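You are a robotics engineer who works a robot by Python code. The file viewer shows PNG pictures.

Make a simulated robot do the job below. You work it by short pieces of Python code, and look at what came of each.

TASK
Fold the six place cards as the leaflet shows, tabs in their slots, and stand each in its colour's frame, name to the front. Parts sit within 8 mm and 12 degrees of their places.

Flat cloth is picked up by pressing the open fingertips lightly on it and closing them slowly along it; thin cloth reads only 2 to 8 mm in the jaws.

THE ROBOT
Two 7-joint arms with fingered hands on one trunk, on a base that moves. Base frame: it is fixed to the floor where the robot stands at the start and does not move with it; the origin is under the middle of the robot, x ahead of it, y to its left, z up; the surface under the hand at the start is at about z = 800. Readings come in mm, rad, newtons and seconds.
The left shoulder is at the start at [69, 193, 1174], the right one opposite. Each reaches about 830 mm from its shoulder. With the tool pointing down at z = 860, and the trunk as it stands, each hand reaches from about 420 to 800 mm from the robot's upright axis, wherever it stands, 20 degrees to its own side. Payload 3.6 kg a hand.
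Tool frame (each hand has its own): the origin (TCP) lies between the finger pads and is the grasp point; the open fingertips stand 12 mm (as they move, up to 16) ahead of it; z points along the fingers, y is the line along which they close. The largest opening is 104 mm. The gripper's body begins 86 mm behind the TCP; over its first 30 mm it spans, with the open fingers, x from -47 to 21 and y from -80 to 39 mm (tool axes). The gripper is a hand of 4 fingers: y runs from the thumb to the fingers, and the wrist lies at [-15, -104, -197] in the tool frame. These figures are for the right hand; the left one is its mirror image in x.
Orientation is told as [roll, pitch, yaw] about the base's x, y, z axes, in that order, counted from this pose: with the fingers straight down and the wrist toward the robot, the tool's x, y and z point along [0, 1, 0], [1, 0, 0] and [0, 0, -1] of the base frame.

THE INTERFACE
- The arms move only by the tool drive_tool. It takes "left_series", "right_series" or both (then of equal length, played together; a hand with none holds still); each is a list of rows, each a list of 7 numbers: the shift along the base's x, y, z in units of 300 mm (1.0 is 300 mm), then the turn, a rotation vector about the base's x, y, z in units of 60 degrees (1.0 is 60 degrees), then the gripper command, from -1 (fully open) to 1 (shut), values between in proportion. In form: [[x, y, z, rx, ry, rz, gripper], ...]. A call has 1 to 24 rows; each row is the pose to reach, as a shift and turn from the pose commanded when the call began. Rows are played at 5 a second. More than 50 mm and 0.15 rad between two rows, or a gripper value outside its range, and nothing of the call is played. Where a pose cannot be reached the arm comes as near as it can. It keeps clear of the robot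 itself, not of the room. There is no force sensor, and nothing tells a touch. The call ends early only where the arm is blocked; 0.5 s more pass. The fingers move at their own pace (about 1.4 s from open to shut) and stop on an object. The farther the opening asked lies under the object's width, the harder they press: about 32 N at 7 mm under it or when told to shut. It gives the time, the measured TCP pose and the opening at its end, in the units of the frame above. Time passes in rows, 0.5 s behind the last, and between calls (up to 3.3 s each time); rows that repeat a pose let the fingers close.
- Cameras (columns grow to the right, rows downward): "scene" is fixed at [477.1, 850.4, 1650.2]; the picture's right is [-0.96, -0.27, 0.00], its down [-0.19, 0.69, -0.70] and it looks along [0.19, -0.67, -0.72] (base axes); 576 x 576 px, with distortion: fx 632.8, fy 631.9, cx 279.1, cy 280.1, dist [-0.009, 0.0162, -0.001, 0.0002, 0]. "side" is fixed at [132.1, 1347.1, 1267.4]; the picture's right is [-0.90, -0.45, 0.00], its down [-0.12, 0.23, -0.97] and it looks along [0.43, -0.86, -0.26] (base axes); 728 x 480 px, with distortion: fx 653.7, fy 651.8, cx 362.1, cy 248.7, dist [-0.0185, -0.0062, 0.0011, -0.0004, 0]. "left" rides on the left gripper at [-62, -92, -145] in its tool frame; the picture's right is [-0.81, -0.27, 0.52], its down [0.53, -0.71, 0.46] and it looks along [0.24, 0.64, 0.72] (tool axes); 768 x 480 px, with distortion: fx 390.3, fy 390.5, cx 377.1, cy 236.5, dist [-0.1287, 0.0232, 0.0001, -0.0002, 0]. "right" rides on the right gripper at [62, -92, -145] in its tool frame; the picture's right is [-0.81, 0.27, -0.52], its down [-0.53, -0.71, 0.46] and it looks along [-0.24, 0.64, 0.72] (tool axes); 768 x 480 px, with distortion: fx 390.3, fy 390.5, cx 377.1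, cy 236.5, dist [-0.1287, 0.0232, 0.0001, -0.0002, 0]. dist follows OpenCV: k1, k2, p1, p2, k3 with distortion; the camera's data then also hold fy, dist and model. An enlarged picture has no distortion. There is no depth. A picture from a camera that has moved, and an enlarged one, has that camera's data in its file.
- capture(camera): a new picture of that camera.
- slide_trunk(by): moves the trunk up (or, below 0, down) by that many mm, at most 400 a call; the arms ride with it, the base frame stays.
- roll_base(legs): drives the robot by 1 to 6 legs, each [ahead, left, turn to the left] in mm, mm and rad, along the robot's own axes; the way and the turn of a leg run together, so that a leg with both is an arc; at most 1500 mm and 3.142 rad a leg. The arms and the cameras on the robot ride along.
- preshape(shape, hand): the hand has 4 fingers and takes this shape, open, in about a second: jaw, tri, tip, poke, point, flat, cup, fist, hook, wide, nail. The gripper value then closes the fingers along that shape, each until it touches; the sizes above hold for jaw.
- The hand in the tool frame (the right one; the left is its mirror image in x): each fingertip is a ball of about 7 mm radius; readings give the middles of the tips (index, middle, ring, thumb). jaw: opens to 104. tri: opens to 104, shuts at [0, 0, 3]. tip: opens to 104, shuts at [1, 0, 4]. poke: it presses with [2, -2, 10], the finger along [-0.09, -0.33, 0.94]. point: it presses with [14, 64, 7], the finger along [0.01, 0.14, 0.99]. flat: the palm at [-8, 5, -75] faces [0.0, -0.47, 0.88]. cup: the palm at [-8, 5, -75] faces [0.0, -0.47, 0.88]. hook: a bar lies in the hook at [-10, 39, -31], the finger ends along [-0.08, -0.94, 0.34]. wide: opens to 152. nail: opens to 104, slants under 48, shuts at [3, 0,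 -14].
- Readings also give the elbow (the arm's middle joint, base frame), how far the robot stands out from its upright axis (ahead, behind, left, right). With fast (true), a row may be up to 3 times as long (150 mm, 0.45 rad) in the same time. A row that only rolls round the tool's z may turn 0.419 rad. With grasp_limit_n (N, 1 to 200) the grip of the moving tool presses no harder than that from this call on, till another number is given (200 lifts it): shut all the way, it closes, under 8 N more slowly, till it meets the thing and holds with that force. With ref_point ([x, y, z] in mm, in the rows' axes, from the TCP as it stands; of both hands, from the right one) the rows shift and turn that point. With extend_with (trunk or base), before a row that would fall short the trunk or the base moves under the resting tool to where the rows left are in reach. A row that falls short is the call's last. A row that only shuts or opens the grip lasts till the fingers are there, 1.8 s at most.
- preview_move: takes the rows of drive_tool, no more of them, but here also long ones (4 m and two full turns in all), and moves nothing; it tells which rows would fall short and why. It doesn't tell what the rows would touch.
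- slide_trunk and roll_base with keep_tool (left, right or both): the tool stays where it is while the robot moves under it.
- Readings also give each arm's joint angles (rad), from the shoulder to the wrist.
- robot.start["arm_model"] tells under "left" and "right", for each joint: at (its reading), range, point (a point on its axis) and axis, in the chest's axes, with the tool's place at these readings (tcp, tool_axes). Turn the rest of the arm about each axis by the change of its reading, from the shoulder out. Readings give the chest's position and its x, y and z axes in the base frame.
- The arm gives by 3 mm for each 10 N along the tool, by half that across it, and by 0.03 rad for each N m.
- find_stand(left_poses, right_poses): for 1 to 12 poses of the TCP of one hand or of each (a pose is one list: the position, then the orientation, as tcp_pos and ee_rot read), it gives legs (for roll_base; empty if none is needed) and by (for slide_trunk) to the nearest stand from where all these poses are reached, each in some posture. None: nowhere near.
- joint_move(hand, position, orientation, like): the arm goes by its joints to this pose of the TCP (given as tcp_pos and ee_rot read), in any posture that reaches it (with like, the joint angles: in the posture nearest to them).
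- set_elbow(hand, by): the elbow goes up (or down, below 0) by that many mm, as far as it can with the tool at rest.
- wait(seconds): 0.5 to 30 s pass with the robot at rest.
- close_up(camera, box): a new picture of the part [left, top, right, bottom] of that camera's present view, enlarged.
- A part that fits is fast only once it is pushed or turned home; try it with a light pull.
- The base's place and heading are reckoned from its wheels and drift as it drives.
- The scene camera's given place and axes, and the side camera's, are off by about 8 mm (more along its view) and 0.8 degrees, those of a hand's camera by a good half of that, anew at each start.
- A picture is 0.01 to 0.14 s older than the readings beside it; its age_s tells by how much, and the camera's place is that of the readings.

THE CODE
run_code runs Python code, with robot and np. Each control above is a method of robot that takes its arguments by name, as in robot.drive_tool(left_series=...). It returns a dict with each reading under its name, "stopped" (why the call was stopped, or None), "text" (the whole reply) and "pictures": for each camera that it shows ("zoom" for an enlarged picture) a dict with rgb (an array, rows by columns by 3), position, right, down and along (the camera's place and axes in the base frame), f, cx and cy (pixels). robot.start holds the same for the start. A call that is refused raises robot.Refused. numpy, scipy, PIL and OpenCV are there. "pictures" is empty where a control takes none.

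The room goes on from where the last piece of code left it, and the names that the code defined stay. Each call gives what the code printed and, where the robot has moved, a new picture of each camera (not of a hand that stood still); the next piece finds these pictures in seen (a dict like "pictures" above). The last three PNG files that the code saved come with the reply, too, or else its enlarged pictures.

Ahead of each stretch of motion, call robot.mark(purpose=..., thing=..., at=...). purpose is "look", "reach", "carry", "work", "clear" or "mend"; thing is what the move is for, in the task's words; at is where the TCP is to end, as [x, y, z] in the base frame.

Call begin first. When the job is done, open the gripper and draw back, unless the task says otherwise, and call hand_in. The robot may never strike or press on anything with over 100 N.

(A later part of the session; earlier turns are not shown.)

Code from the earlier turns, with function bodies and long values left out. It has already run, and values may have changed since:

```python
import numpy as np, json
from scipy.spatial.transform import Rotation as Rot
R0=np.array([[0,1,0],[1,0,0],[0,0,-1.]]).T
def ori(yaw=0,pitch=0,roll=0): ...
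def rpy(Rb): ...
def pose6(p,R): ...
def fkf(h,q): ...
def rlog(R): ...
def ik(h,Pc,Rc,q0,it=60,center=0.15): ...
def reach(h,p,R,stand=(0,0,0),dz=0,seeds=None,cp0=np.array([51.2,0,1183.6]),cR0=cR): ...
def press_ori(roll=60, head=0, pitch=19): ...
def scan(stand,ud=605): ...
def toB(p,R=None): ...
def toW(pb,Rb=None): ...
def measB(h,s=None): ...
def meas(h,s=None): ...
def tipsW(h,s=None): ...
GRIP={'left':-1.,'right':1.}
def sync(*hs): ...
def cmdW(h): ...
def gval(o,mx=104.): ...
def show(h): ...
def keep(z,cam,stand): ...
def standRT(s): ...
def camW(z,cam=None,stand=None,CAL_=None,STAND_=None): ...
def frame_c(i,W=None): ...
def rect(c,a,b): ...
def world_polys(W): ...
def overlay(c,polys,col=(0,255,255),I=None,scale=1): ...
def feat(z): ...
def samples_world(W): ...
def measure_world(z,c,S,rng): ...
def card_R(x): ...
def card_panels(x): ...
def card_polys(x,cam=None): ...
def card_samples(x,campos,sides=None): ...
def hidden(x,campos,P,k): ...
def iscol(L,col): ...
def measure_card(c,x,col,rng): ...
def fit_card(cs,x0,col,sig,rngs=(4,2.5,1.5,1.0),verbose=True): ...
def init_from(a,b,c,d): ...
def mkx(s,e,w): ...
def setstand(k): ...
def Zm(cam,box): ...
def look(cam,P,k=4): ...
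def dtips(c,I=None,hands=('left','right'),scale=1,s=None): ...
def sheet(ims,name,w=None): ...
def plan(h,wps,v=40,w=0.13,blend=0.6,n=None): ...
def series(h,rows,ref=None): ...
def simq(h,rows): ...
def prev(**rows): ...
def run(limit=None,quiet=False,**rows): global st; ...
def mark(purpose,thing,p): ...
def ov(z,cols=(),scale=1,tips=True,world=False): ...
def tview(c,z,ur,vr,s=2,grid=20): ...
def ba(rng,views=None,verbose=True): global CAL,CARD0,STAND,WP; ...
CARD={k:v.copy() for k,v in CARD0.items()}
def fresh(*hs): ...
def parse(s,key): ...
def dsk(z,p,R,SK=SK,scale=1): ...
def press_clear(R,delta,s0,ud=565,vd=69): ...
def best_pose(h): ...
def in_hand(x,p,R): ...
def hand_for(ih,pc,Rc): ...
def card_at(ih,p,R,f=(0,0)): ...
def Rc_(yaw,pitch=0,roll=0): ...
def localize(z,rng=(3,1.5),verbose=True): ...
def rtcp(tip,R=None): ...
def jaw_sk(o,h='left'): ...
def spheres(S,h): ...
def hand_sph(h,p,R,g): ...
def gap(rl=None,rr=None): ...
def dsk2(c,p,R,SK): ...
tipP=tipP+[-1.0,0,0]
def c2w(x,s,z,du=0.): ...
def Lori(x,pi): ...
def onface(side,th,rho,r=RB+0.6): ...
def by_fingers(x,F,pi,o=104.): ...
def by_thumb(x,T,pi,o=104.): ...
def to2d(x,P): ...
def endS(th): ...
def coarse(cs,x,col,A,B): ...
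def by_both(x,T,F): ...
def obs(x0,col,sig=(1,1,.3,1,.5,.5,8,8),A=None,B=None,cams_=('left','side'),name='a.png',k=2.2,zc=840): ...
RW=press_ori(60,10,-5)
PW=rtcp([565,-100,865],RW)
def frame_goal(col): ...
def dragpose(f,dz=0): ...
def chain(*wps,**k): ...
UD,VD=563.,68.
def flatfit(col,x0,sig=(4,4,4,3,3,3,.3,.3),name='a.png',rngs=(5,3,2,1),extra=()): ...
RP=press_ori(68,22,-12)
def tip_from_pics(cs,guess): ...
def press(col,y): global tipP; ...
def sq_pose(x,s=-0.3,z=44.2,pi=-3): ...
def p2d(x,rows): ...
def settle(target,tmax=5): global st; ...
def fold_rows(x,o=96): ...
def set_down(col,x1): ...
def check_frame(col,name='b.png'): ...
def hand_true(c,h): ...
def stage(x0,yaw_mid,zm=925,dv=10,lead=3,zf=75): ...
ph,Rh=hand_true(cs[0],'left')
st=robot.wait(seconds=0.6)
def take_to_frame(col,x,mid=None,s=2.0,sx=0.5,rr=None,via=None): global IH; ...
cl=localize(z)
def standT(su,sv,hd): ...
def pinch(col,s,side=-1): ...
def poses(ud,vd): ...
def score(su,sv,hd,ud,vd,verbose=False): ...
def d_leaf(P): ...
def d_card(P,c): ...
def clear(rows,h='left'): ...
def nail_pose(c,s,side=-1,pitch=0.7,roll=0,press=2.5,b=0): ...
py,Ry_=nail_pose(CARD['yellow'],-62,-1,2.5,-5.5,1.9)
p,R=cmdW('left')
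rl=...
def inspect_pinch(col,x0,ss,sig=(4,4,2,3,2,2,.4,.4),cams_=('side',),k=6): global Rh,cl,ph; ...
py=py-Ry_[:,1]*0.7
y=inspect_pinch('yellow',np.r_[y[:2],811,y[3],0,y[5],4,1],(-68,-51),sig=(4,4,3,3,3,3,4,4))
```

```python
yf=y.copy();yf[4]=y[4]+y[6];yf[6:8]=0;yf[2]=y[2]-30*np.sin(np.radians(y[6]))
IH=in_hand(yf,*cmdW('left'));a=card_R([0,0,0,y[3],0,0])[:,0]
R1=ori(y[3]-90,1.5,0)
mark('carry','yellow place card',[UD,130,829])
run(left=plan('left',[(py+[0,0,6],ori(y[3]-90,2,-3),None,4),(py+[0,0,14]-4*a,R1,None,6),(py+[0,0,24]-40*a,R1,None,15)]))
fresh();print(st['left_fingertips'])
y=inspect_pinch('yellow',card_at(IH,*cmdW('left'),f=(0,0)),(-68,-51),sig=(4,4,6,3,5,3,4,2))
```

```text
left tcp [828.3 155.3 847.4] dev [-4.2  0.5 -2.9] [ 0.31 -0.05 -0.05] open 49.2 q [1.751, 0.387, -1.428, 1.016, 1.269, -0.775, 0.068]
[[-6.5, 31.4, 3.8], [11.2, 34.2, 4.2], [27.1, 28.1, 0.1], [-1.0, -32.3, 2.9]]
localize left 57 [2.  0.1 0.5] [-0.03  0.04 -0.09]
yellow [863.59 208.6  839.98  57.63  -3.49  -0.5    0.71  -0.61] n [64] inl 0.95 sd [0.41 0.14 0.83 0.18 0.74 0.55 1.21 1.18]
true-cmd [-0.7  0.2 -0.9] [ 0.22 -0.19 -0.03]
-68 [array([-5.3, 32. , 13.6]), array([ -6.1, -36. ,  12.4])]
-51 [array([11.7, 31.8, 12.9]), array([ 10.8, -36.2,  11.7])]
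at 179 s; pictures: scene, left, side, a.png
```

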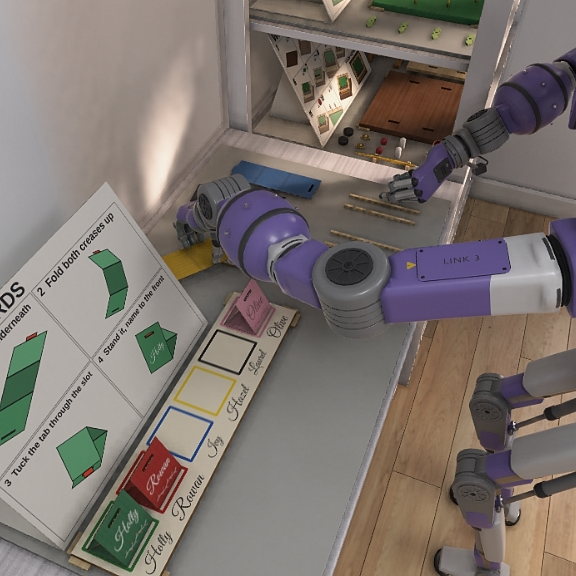

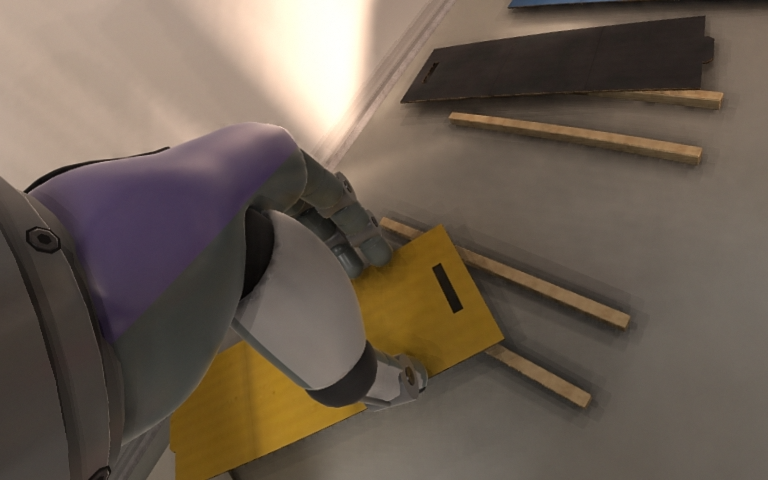

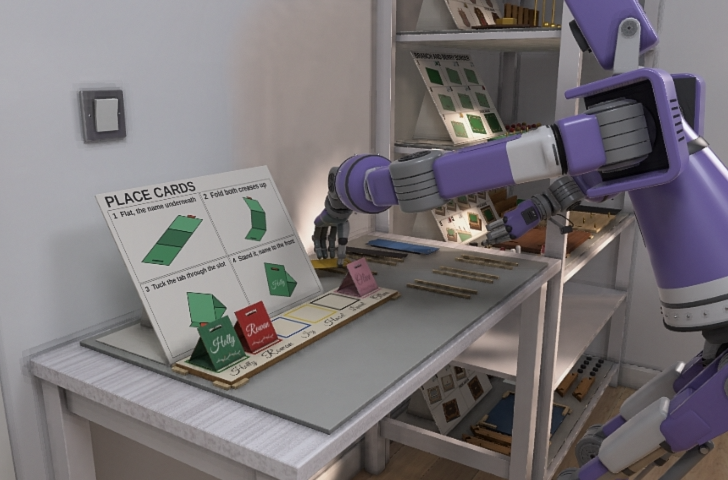

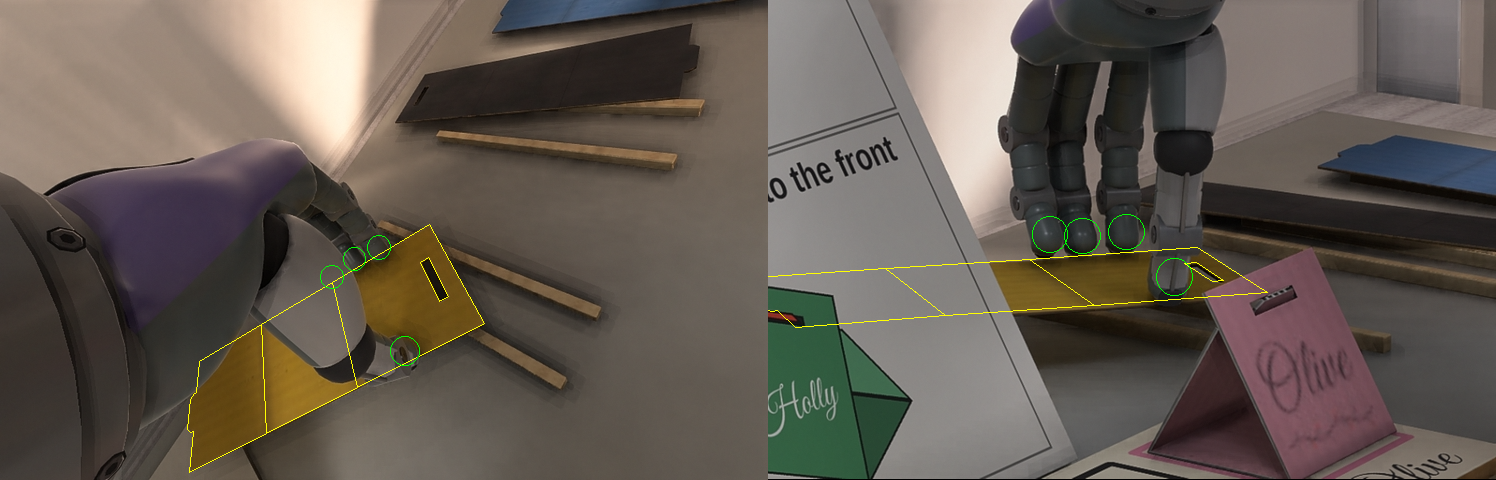

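```python
IH=in_hand(y,*cmdW('left'))
pl,Rl=hand_for(IH,[UD+2.5,68,815.6],Rc_(-90))
print(pl,Rot.from_matrix(Rl@R0.T).as_euler('ZYX',degrees=True))
rows=plan('left',[([785,112,852],ori(-45,1),None),([680,112,852],ori(-108,1,-1),None),(pl+[10,0,20],Rl,None),(pl+[0,0,8],Rl,None,10)],v=28,w=0.115)
print(len(rows),min(gap(rows)),simq('left',rows),clear(rows)[:14])
def corners(ih,p,R):
    c=card_at(ih,p,R);Rk=card_R(c);return np.array([c[:3]+Rk@[s,b,0] for s in(-102,-30,30,93) for b in(-34,34)])
C=np.array([corners(IH,*r[:2]) for r in rows]);print(C[...,0].max(),C[...,2].min(),min(d_leaf(c).min() for c in C),min(d_card(c,CARD['pink']).min() for c in C))
P,rad=hand_sph('right',PW,RW,1);print(min((np.linalg.norm(c[:,None]-P[None],axis=2)-rad).min() for c in C))
prev(left=rows)
```

```text
[562.9  129.32 829.65] [179.41  -1.04  -3.5 ]
27 135 sim left: err 0.0 margin (np.float64(0.2), 6) q [ 1.81  0.26 -1.65  1.3   1.92 -1.76 -2.08] elbow [ 508.  333. 1095.] [(72, 79), (89, 74), (106, 73), (110, 70), (107, 65), (104, 60), (101, 56), (99, 53), (97, 51), (96, 51), (96, 51), (97, 52), (98, 54), (100, 56)]
939.7365858840817 823.6 76.03116812137823 62.073045738619165
60.31738319864442
sim left: err 0.0 margin (np.float64(0.2), 6) q [ 1.81  0.26 -1.65  1.3   1.92 -1.76 -2.08] elbow [ 508.  333. 1095.]
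27 rows: every row is in reach | left fingertips at the last pose, as now bent (base frame): [[541.0, 79.0, 834.0], [537.0, 63.0, 833.0], [541.0, 46.0, 836.0], [604.0, 66.0, 834.0]]
at 179 s; pictures: scene, side
```

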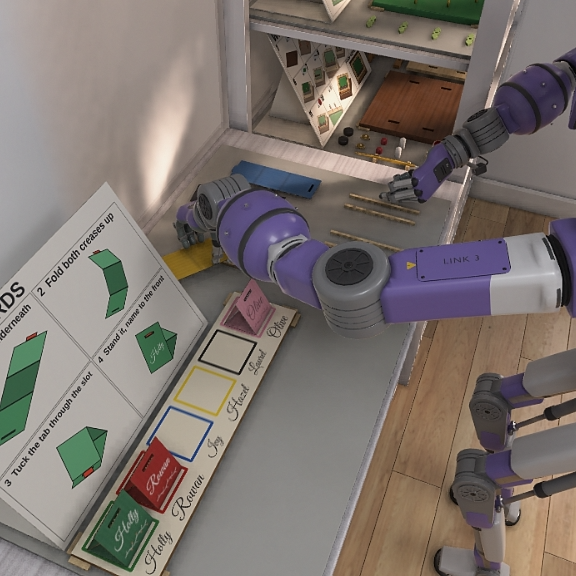

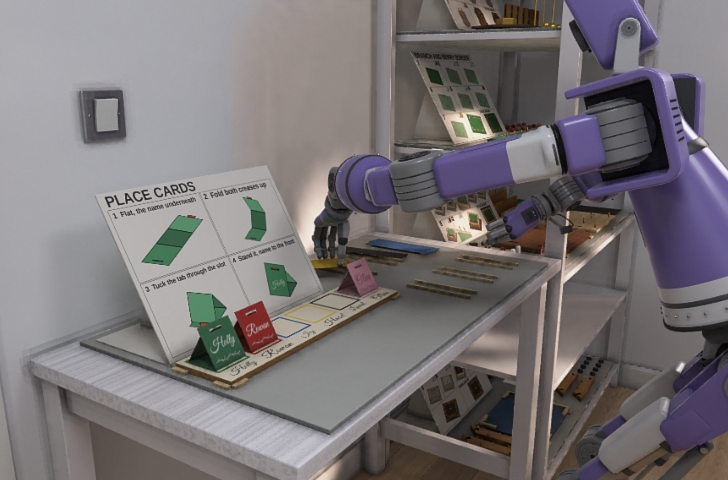

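```python
mark('carry','yellow place card',pl)
run(left=rows);fresh();print(st['left_fingertips'])
y=flatfit('yellow',card_at(IH,*cmdW('left'),f=(0.5,0)),sig=(4,4,4,3,3,3,1,1),extra=('left',))
```

```text
left tcp [561.1 128.9 836.8] dev [-1.8 -0.4 -0.8] [-0.01 -0.12 -0.01] open 47.7 q [1.752, 0.269, -1.569, 1.311, 1.857, -1.799, -2.049]
[[-6.4, 28.5, 3.6], [11.1, 35.8, 4.5], [27.1, 28.1, 0.1], [-0.5, -31.2, 3.1]]
localize left 21 [2.1 1.5 0.5] [-0.1  -0.04  0.01]
yellow [563.08  68.88 823.07 -89.46  -0.03  -0.     0.53   0.94] n [65, 3, 63] inl 0.92 sd [0.08 0.13 0.15 0.07 0.32 0.17 0.54 0.51]
at 186 s; pictures: scene, left, side, a.png
```

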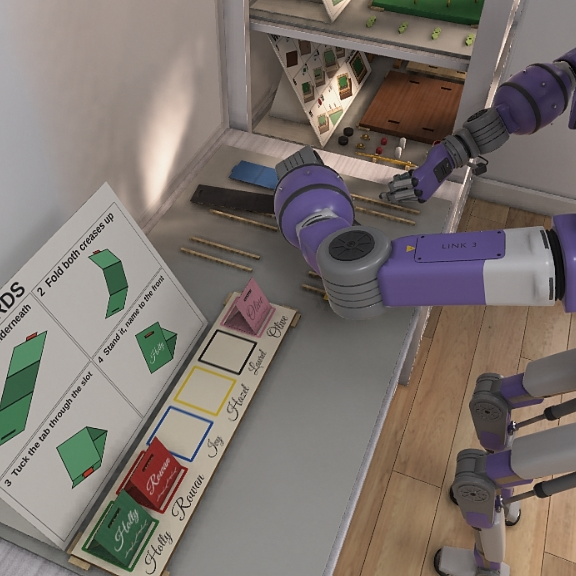

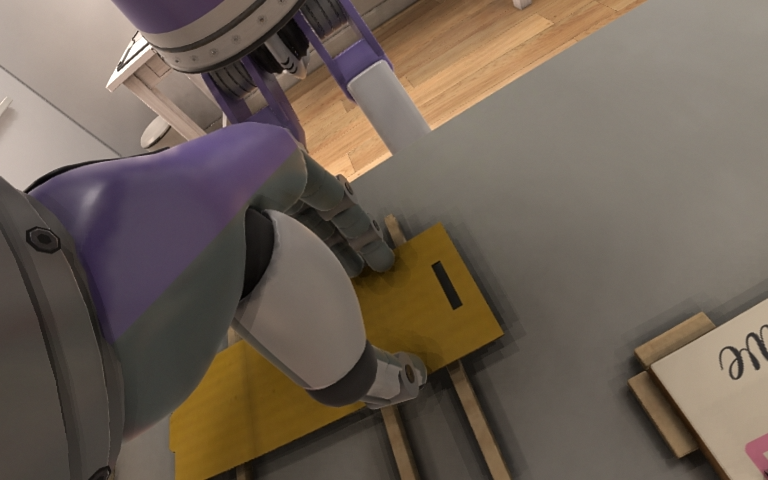

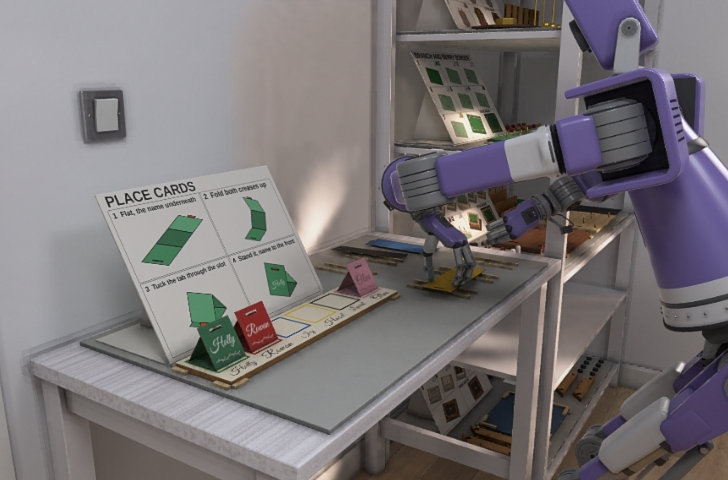

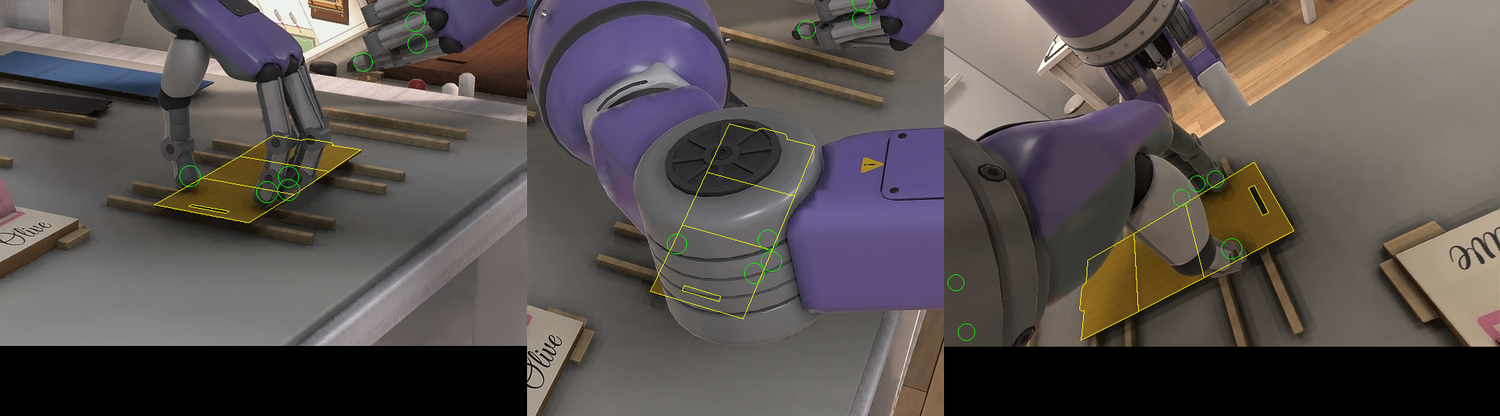

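```python
def lay(col,y,ud,vd=68,z=816.3):
    p,R=cmdW('left');yy=y.copy();yy[4:6]=0
    pl,Rl=hand_for(in_hand(yy,p,R),[ud,vd,z],Rc_(-90));g=GRIP['left']
    mark('carry',col+' place card',pl)
    run(left=[(pl+[0,0,3.5],Rl,g),(pl+[0,0,1],Rl,g),(pl,Rl,g)],quiet=True)
    mark('clear',col+' place card',pl+[0,0,2])
    run(left=[(pl,Rl,gval(58)),(pl+[0,0,2],Rl,gval(70))]);fresh();print(st['left_fingertips'])
    return flatfit(col,np.r_[ud,vd,815.6,-90,0,0,0.5,0.5],sig=(4,4,1,3,1,1,1,1),extra=('left',))
y=lay('yellow',y,UD)
for ym,zm,dv,le,zf in((-105,925,10,6,77),(-110,925,25,6,77),(-110,920,25,5,77)):
    rl,rr=stage(y,ym,zm,dv,le,zf);print(len(rl),len(rr),gap(rl,rr),min(c[1] for c in clear(rl)))
```

```text
left tcp [561.1 128.3 831.3] dev [-2.3 -0.1 -1.6] [-0.01 -0.12  0.13] open 68.3 q [1.744, 0.26, -1.573, 1.297, 1.847, -1.798, -2.063]
[[-6.3, 41.9, 4.0], [10.9, 42.0, 4.0], [27.2, 41.6, -0.1], [0.1, -42.0, 2.6]]
localize left 17 [ 1.  -0.1  0.1] [-0.09  0.02  0.09]
yellow [563.91  68.09 815.8  -89.36  -0.03   0.02   0.48   0.11] n [67, 5, 65] inl 0.98 sd [0.08 0.11 0.14 0.07 0.26 0.15 0.44 0.5 ]
17 17 [137, 138, 134, 126, 117, 109, 100, 82, 65, 55, 44, 34, 40, 53, 58, 64, 66] 100
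17 17 [137, 139, 135, 128, 121, 114, 106, 89, 73, 64, 53, 38, 36, 49, 56, 63, 66] 100
17 16 [137, 139, 135, 128, 121, 111, 93, 75, 63, 53, 36, 31, 39, 53, 57, 64, 66] 100
at 188 s; pictures: scene, left, side, a.png
```

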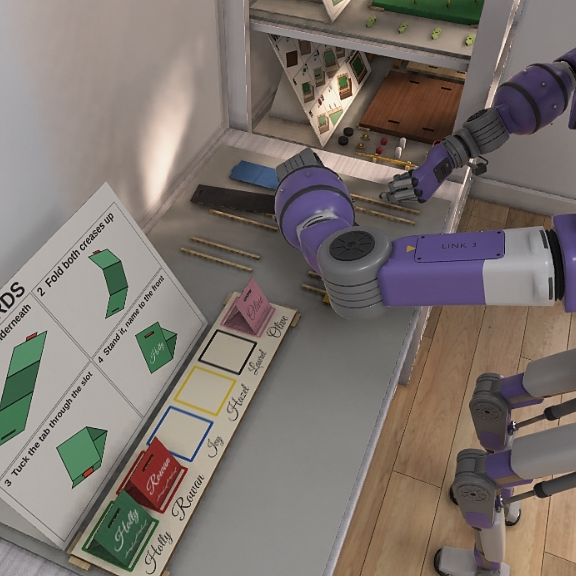

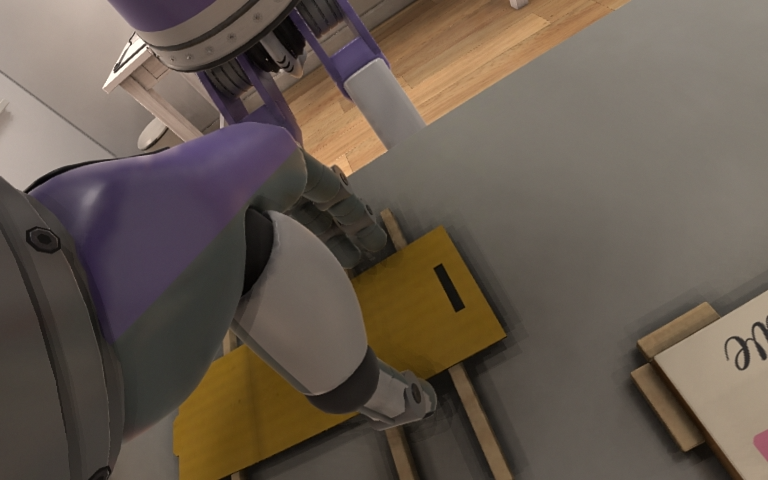

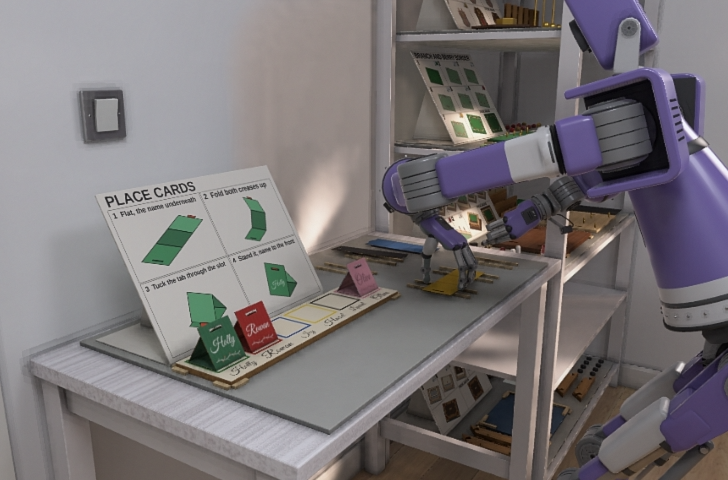

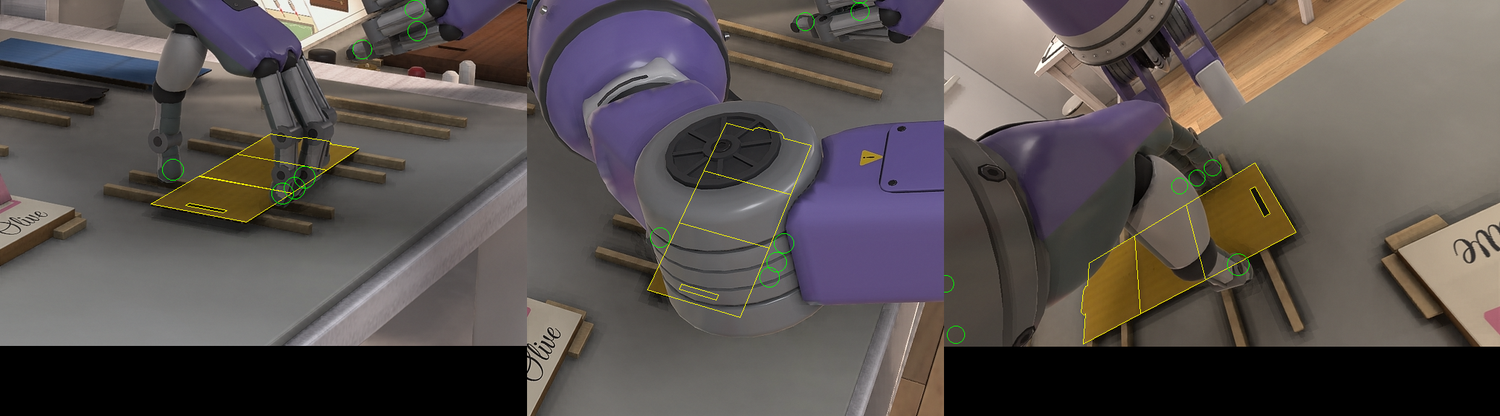

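```python
rl,rr=stage(y,-110,925,25,6,77)
mark('reach','yellow place card (middle panel and tab end)',rl[-1][0])
run(left=rl,right=rr);fresh()
y0=y.copy();y=flatfit('yellow',y,sig=(4,4,1,3,1,1,1,1),extra=('left',));print(tipsW('right')[0])
assert np.abs(y[:2]-y0[:2]).max()<2 and abs(y[3]-y0[3])<1.5
x=press('yellow',y)
rl=fold_rows(x);print(len(rl),gap(rl),simq('left',rl),min(c[1] for c in clear(rl)))
```

```text
left tcp [560.6  19.8 915. ] dev [-2.3  0.9 -0.9] [-0.13 -0.05 -0.15] open 98.3 q [1.997, 0.182, -1.618, 1.662, 1.525, -1.342, -0.08]
right tcp [537.7  67.7 834.9] dev [ 1.  -1.7  1.1] [-0.11  0.24  0.2 ] open 0.1 q [0.572, 0.822, -0.974, 2.292, -0.11, -0.471, -0.737]
localize left 79 [ 2.   0.1 -0.5] [-0.06 -0.06 -0.07]
yellow [564.11  67.99 815.67 -89.36  -0.12   0.09   0.57   0.19] n [73, 57, 78] inl 0.97 sd [0.09 0.11 0.14 0.07 0.25 0.13 0.36 0.46]
[540.7   66.8  831.22]
right tcp [535.5  69.  820.5] dev [0.2 0.2 4.2] [ 0.15 -0.18  0.18] open 0.1 q [0.538, 0.803, -0.965, 2.244, -0.148, -0.421, -0.737]
[539.13  68.54 818.89] [1.8, -0.4, 3.4]
yellow [564.16  68.29 810.29 -89.36   3.32   0.52  23.73  28.9 ] n [69, 53] inl 0.91 sd [0.07 0.11 0.13 0.07 0.3  0.13 0.44 0.55]
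knuckles u [np.float64(513.9), np.float64(512.0), np.float64(514.3)] card edge 530.2
34 [72, 63, 52, 45, 43, 44, 46, 45, 45, 44, 41, 36, 33, 28, 21, 14, 11, 10, 12, 19, 27, 32, 36, 41, 45, 40, 39, 35, 33, 31, 30, 29, 29, 29] sim left: err 0.0 margin (np.float64(0.53), 2) q [ 1.68  0.59 -1.49  1.87  1.43 -0.97 -0.35] elbow [ 466.  429. 1075.] 112
at 194 s; pictures: scene, right, left, side, a.png
```

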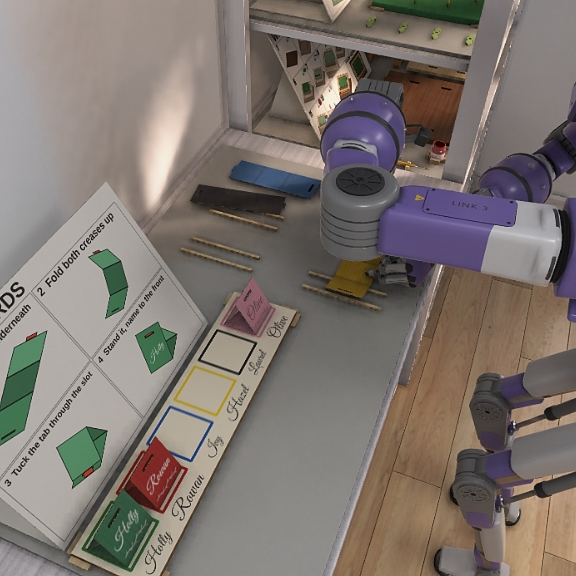

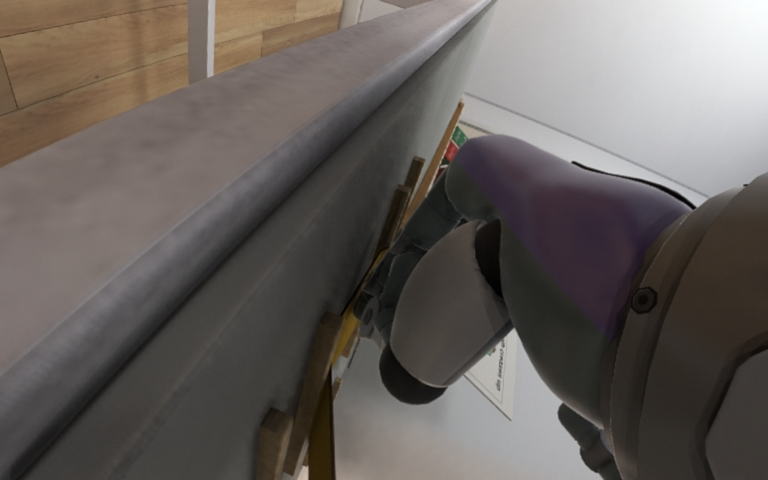

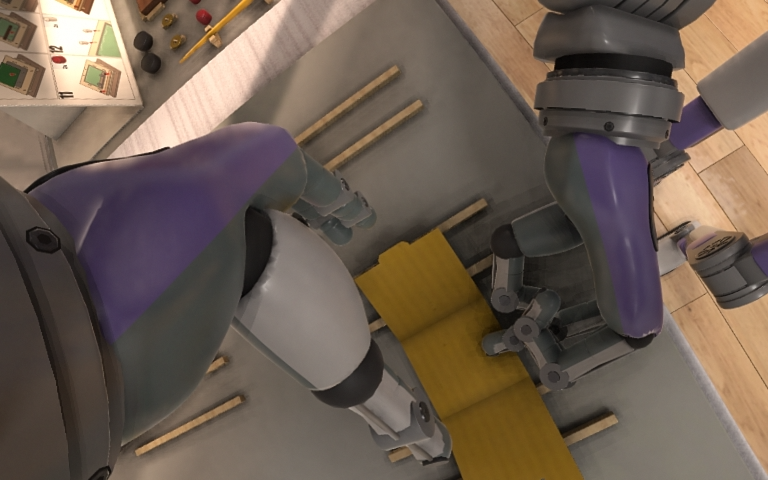

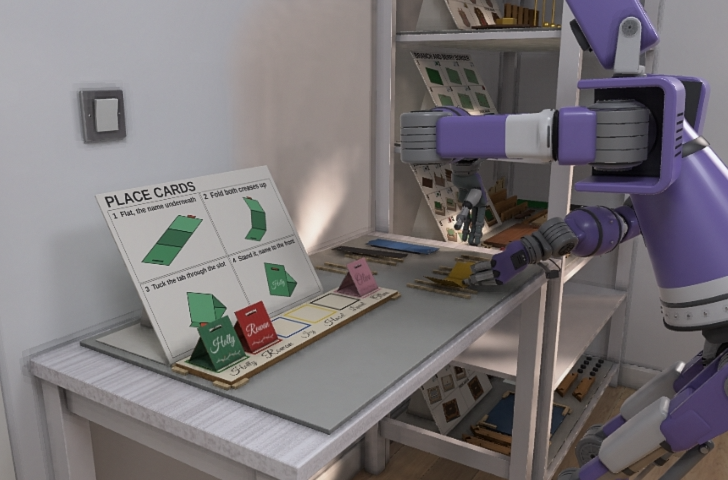

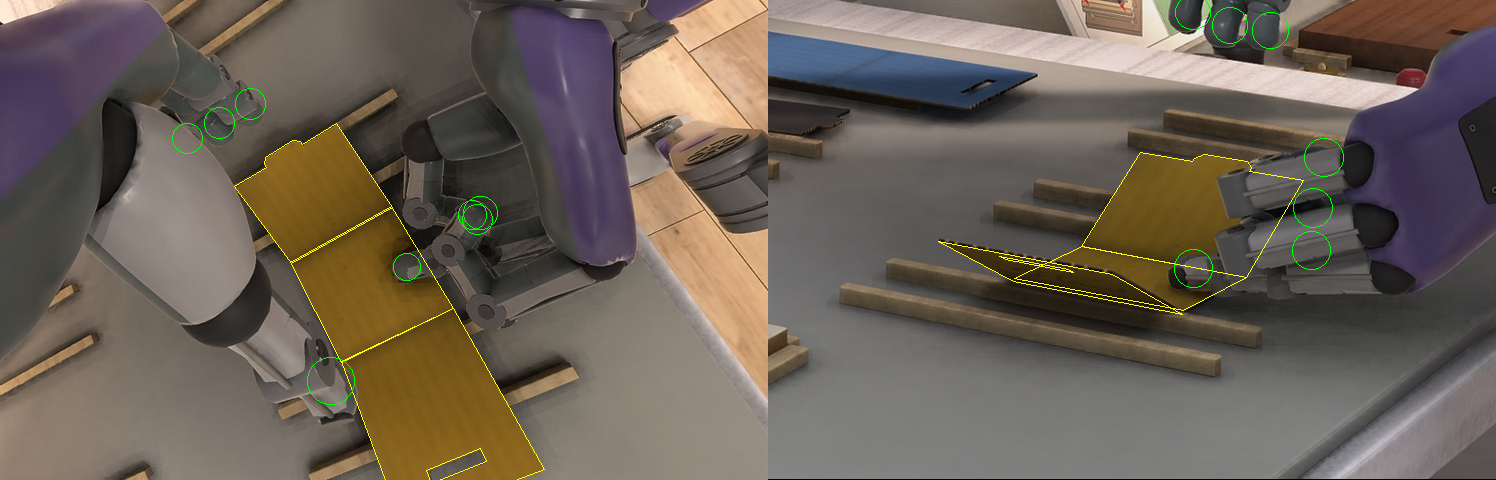

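```python
tipP=tipP+[0,2.5,-1.5]
run(right=[(rtcp(tipP+[0,-1,0.7]),RP,1.),(rtcp(tipP),RP,1.)]);fresh();print(tipsW('right')[0],st['right_fingertips'][0])
x,zs,cs=obs(np.r_[x[:2],808.7,x[3],0,0,40,27],'yellow',sig=(2,3,1,2,2,1,10,10),A=range(15,56,4),B=range(19,40,4),k=1.4,zc=825)
rl=fold_rows(x);print(len(rl),gap(rl))
```

```text
right tcp [534.8  70.  820. ] dev [-0.6 -1.2  5.2] [ 0.09 -0.19  0.18] open 0.1 q [0.536, 0.796, -0.967, 2.239, -0.154, -0.421, -0.738]
[539.78  69.4  816.45] [1.8, -0.4, 3.4]
yellow [564.28  68.46 808.87 -89.68   0.41   0.64  44.25  25.53] n [72, 55] inl 0.94 sd [0.09 0.16 0.18 0.08 0.5  0.16 0.68 0.96]
30 [75, 65, 53, 46, 43, 43, 46, 46, 46, 45, 44, 41, 37, 34, 31, 31, 32, 34, 38, 43, 43, 39, 38, 35, 32, 31, 30, 30, 30, 30]
at 195 s; pictures: scene, side, a.png
```

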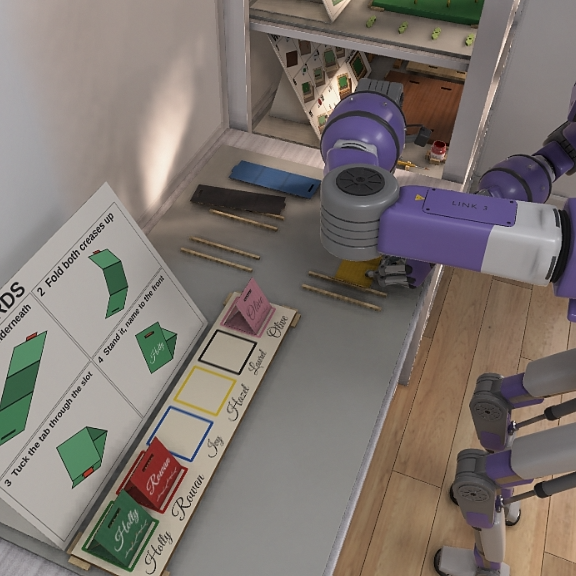

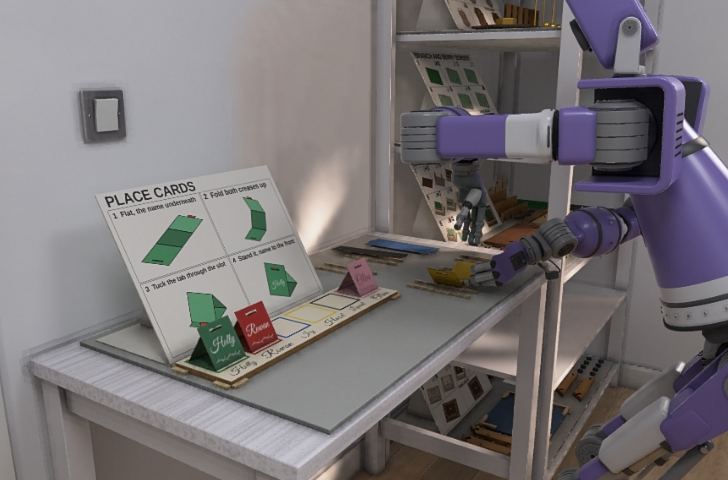

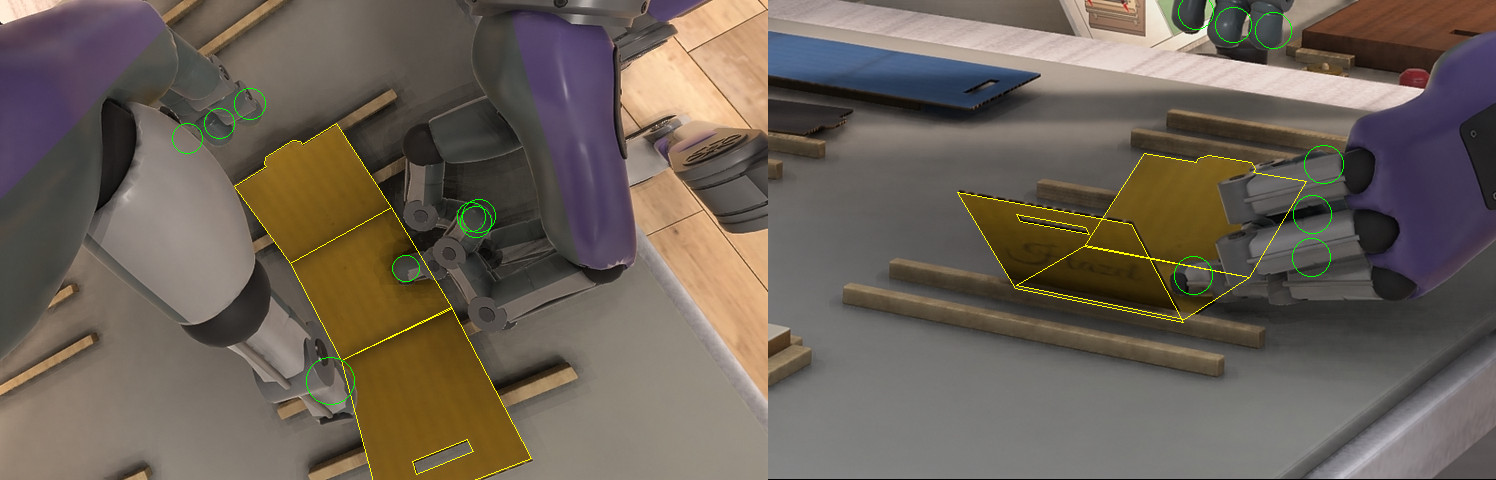

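```python
mark('work','yellow place card (fold both panels up)',rl[-1][0])
run(left=rl,limit=8);settle(29.5);fresh()
x1,zs,cs=obs(np.r_[x[:6],105,118],'yellow',A=range(90,124,4),B=range(100,140,4),k=2.6,cams_=('left','side','right'))
sheet([look('left',c2w(x,0,52,-12),5),look('side',c2w(x,0,40,0),6)],'b.png')
```

```text
left tcp [560.4  69.2 851.2] dev [-2.4  0.5 -1.6] [-0.02 -0.   -0.04] open 55.8 q [1.749, 0.599, -1.585, 1.883, 1.459, -0.906, -0.339]
t 203.7 open 23.7; t 204.3 open 23.7; [[-5.5, 16.4, 3.6], [10.7, 17.1, 3.1], [27.0, 13.5, -0.5], [0.3, -19.1, 1.4]]
yellow [563.89  67.85 808.93 -89.8   -0.69  -0.07 113.93 123.23] n [32, 36, 8] inl 0.93 sd [0.11 0.2  0.21 0.19 0.42 0.14 0.57 0.52]
at 204 s; pictures: scene, left, side, b.png
```

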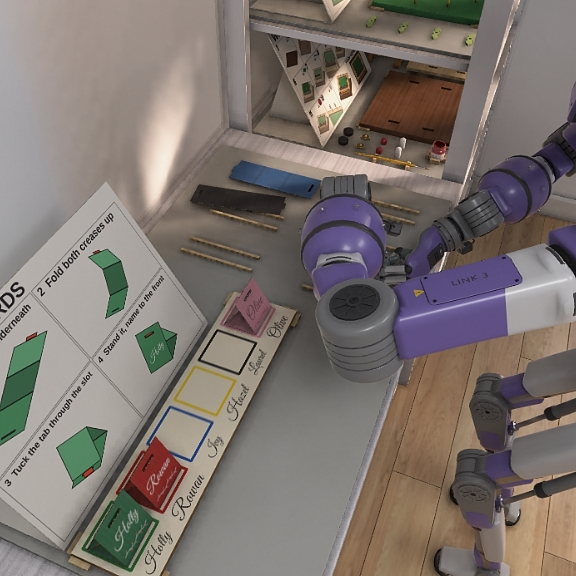

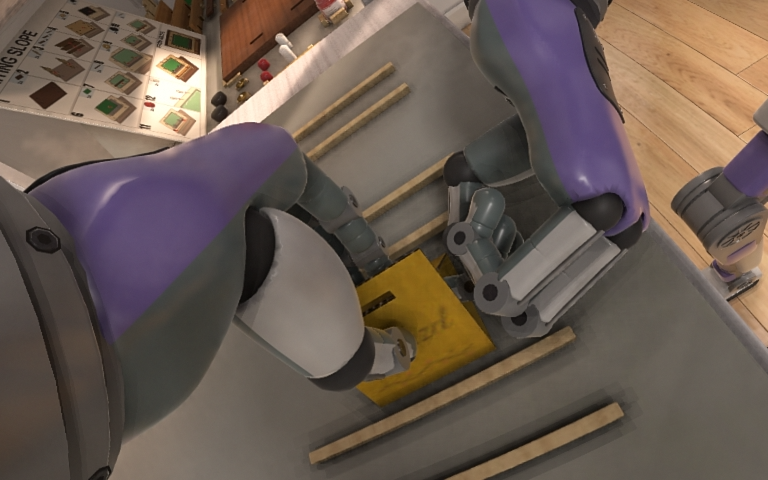

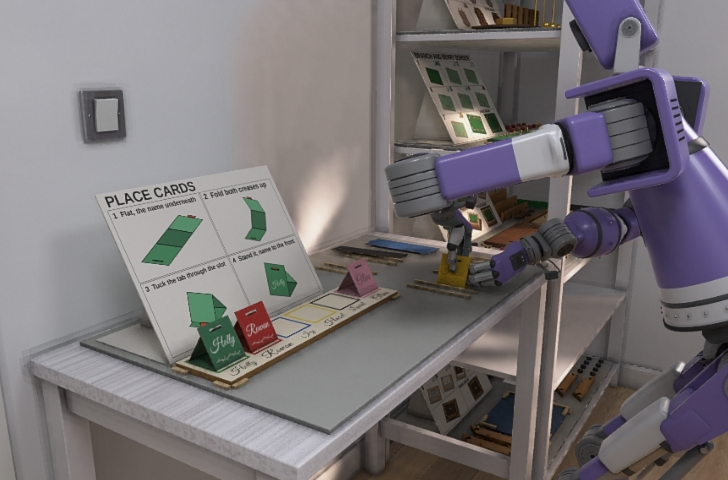

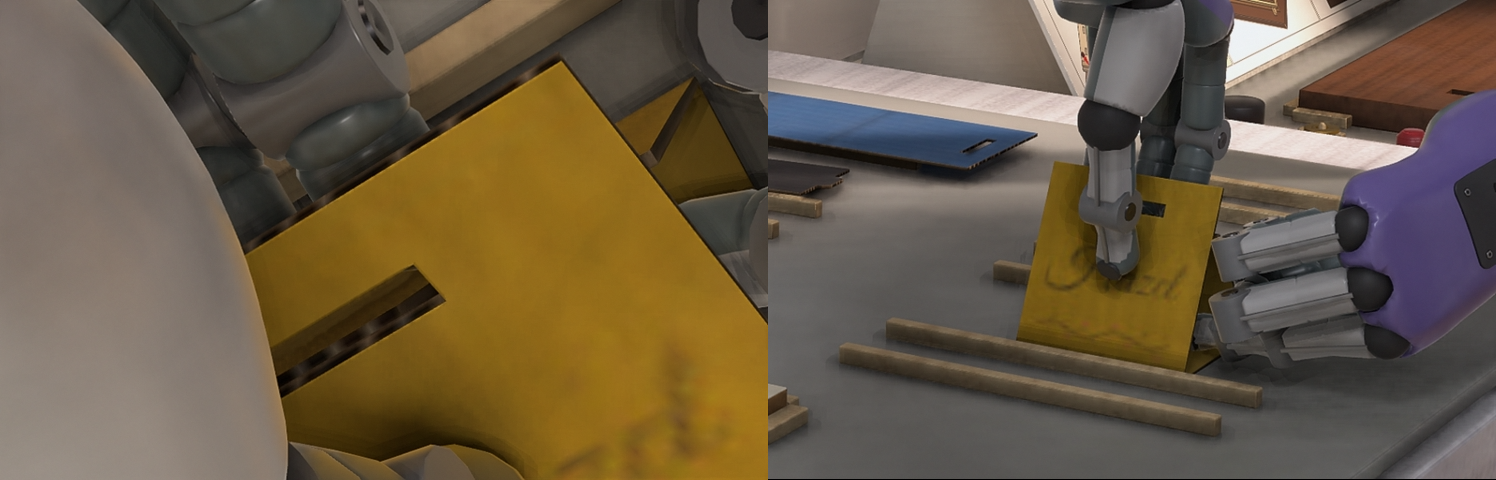

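```python
mark('work','yellow place card (tuck the tab through the slot)',sq_pose(x,1)[0])
run(left=[(*sq_pose(x,0.7),gval(26.5))]);print(st['left_opening'],st['left_fingertips']);fresh()
x1,zs,cs=obs(np.r_[x1[:2],808.6,x1[3],0,0,113,122],'yellow',A=range(104,124,2),B=range(112,132,2),k=2.6,cams_=('left','side','right'))
ph,Rh=hand_true(cs[0],'left');print(ph,cmdW('left')[0])
sheet([look('left',c2w(x,0,52,-12),6),look('side',c2w(x,0,40,0),6)],'b.png')
```

```text
left tcp [559.8  68.5 851.8] dev [-3.   0.7 -1. ] [ 0.15  0.   -0.15] open 25.5 q [1.749, 0.595, -1.585, 1.883, 1.459, -0.906, -0.335]
25.5 [[-5.9, 19.3, 3.8], [10.7, 19.8, 3.7], [26.8, 20.7, -0.5], [0.3, -20.9, 4.0]]
yellow [564.05  68.17 808.72 -89.94  -0.17  -0.02 112.14 116.67] n [32, 36, 8] inl 0.93 sd [0.11 0.24 0.22 0.19 0.39 0.14 0.55 0.65]
[561.14  67.56 852.82] [562.78  67.75 852.8 ]
at 205 s; pictures: scene, side, b.png
```

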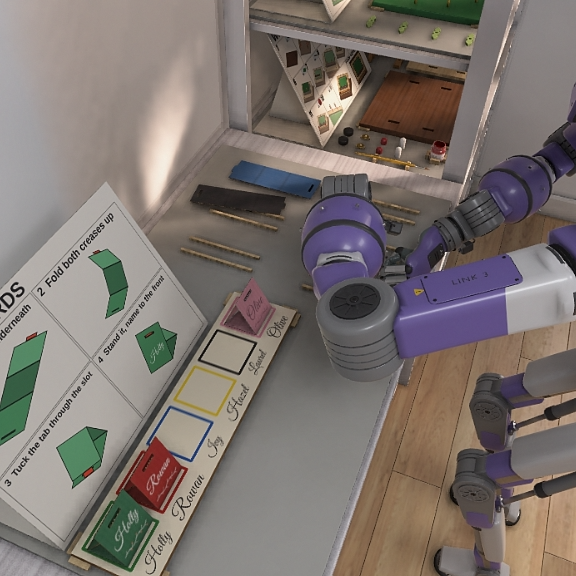

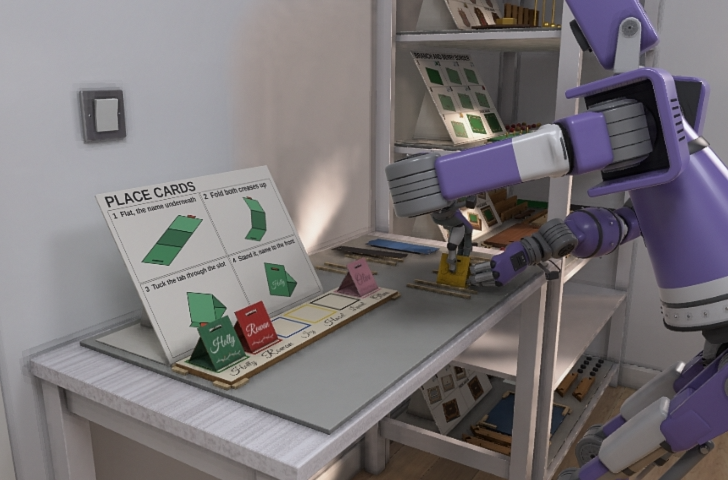

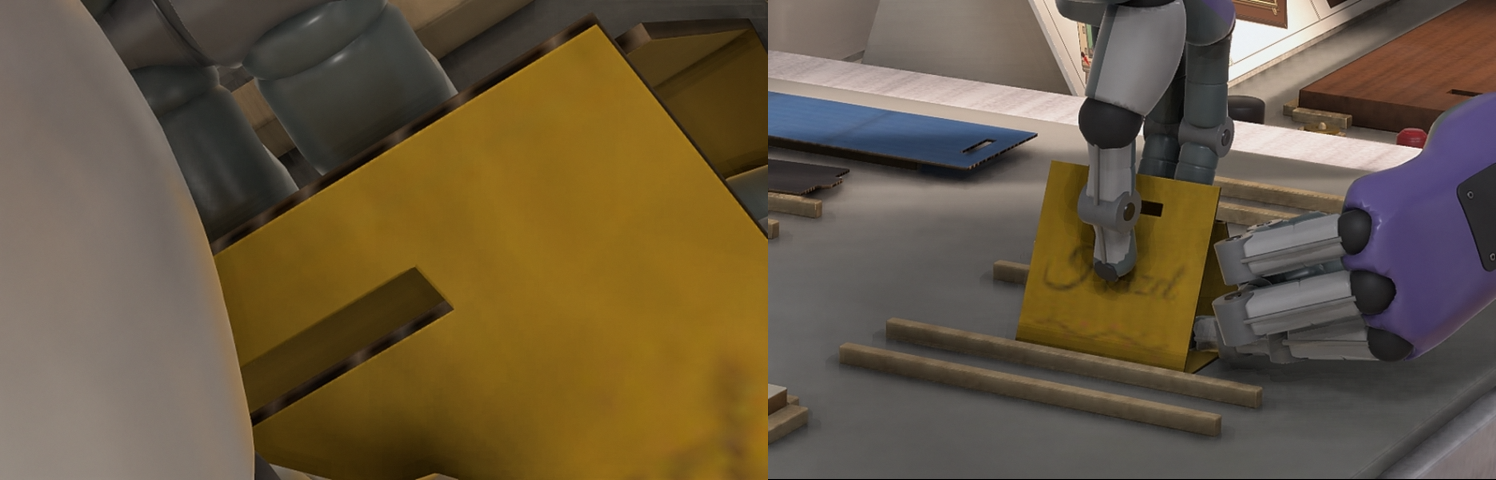

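```python
run(left=[(*sq_pose(x,1.0),gval(17))]);print(st['left_opening'],st['left_fingertips'])
if st['left_opening']>18.5: settle(17)
fresh()
x1,zs,cs=obs(np.r_[x1[:2],808.6,x1[3],0,0,117,121],'yellow',A=range(108,126,2),B=range(114,130,2),k=2.6,cams_=('left','side','right'))
sheet([look('left',c2w(x,0,52,-12),6),look('side',c2w(x,0,40,0),6)],'b.png')
```

```text
left tcp [559.8  66.9 850. ] dev [-3.  -0.5 -2.8] [ 0.15  0.   -0.15] open 20.4 q [1.749, 0.59, -1.585, 1.88, 1.456, -0.908, -0.332]
20.4 [[-6.0, 15.2, 3.5], [11.4, 15.8, 2.7], [27.2, 14.8, 0.7], [-0.4, -16.2, 2.0]]
t 207.3 open 18.8; t 207.8 open 17.8; [[-6.5, 14.6, 3.7], [11.1, 14.5, 3.1], [27.2, 14.8, 0.7], [-0.4, -14.8, 3.4]]
yellow [564.19  68.12 808.64 -90.15  -0.25   0.06 119.69 120.54] n [32, 36, 9] inl 0.92 sd [0.11 0.2  0.22 0.18 0.39 0.15 0.52 0.39]
at 208 s; pictures: scene, left, side, b.png
```

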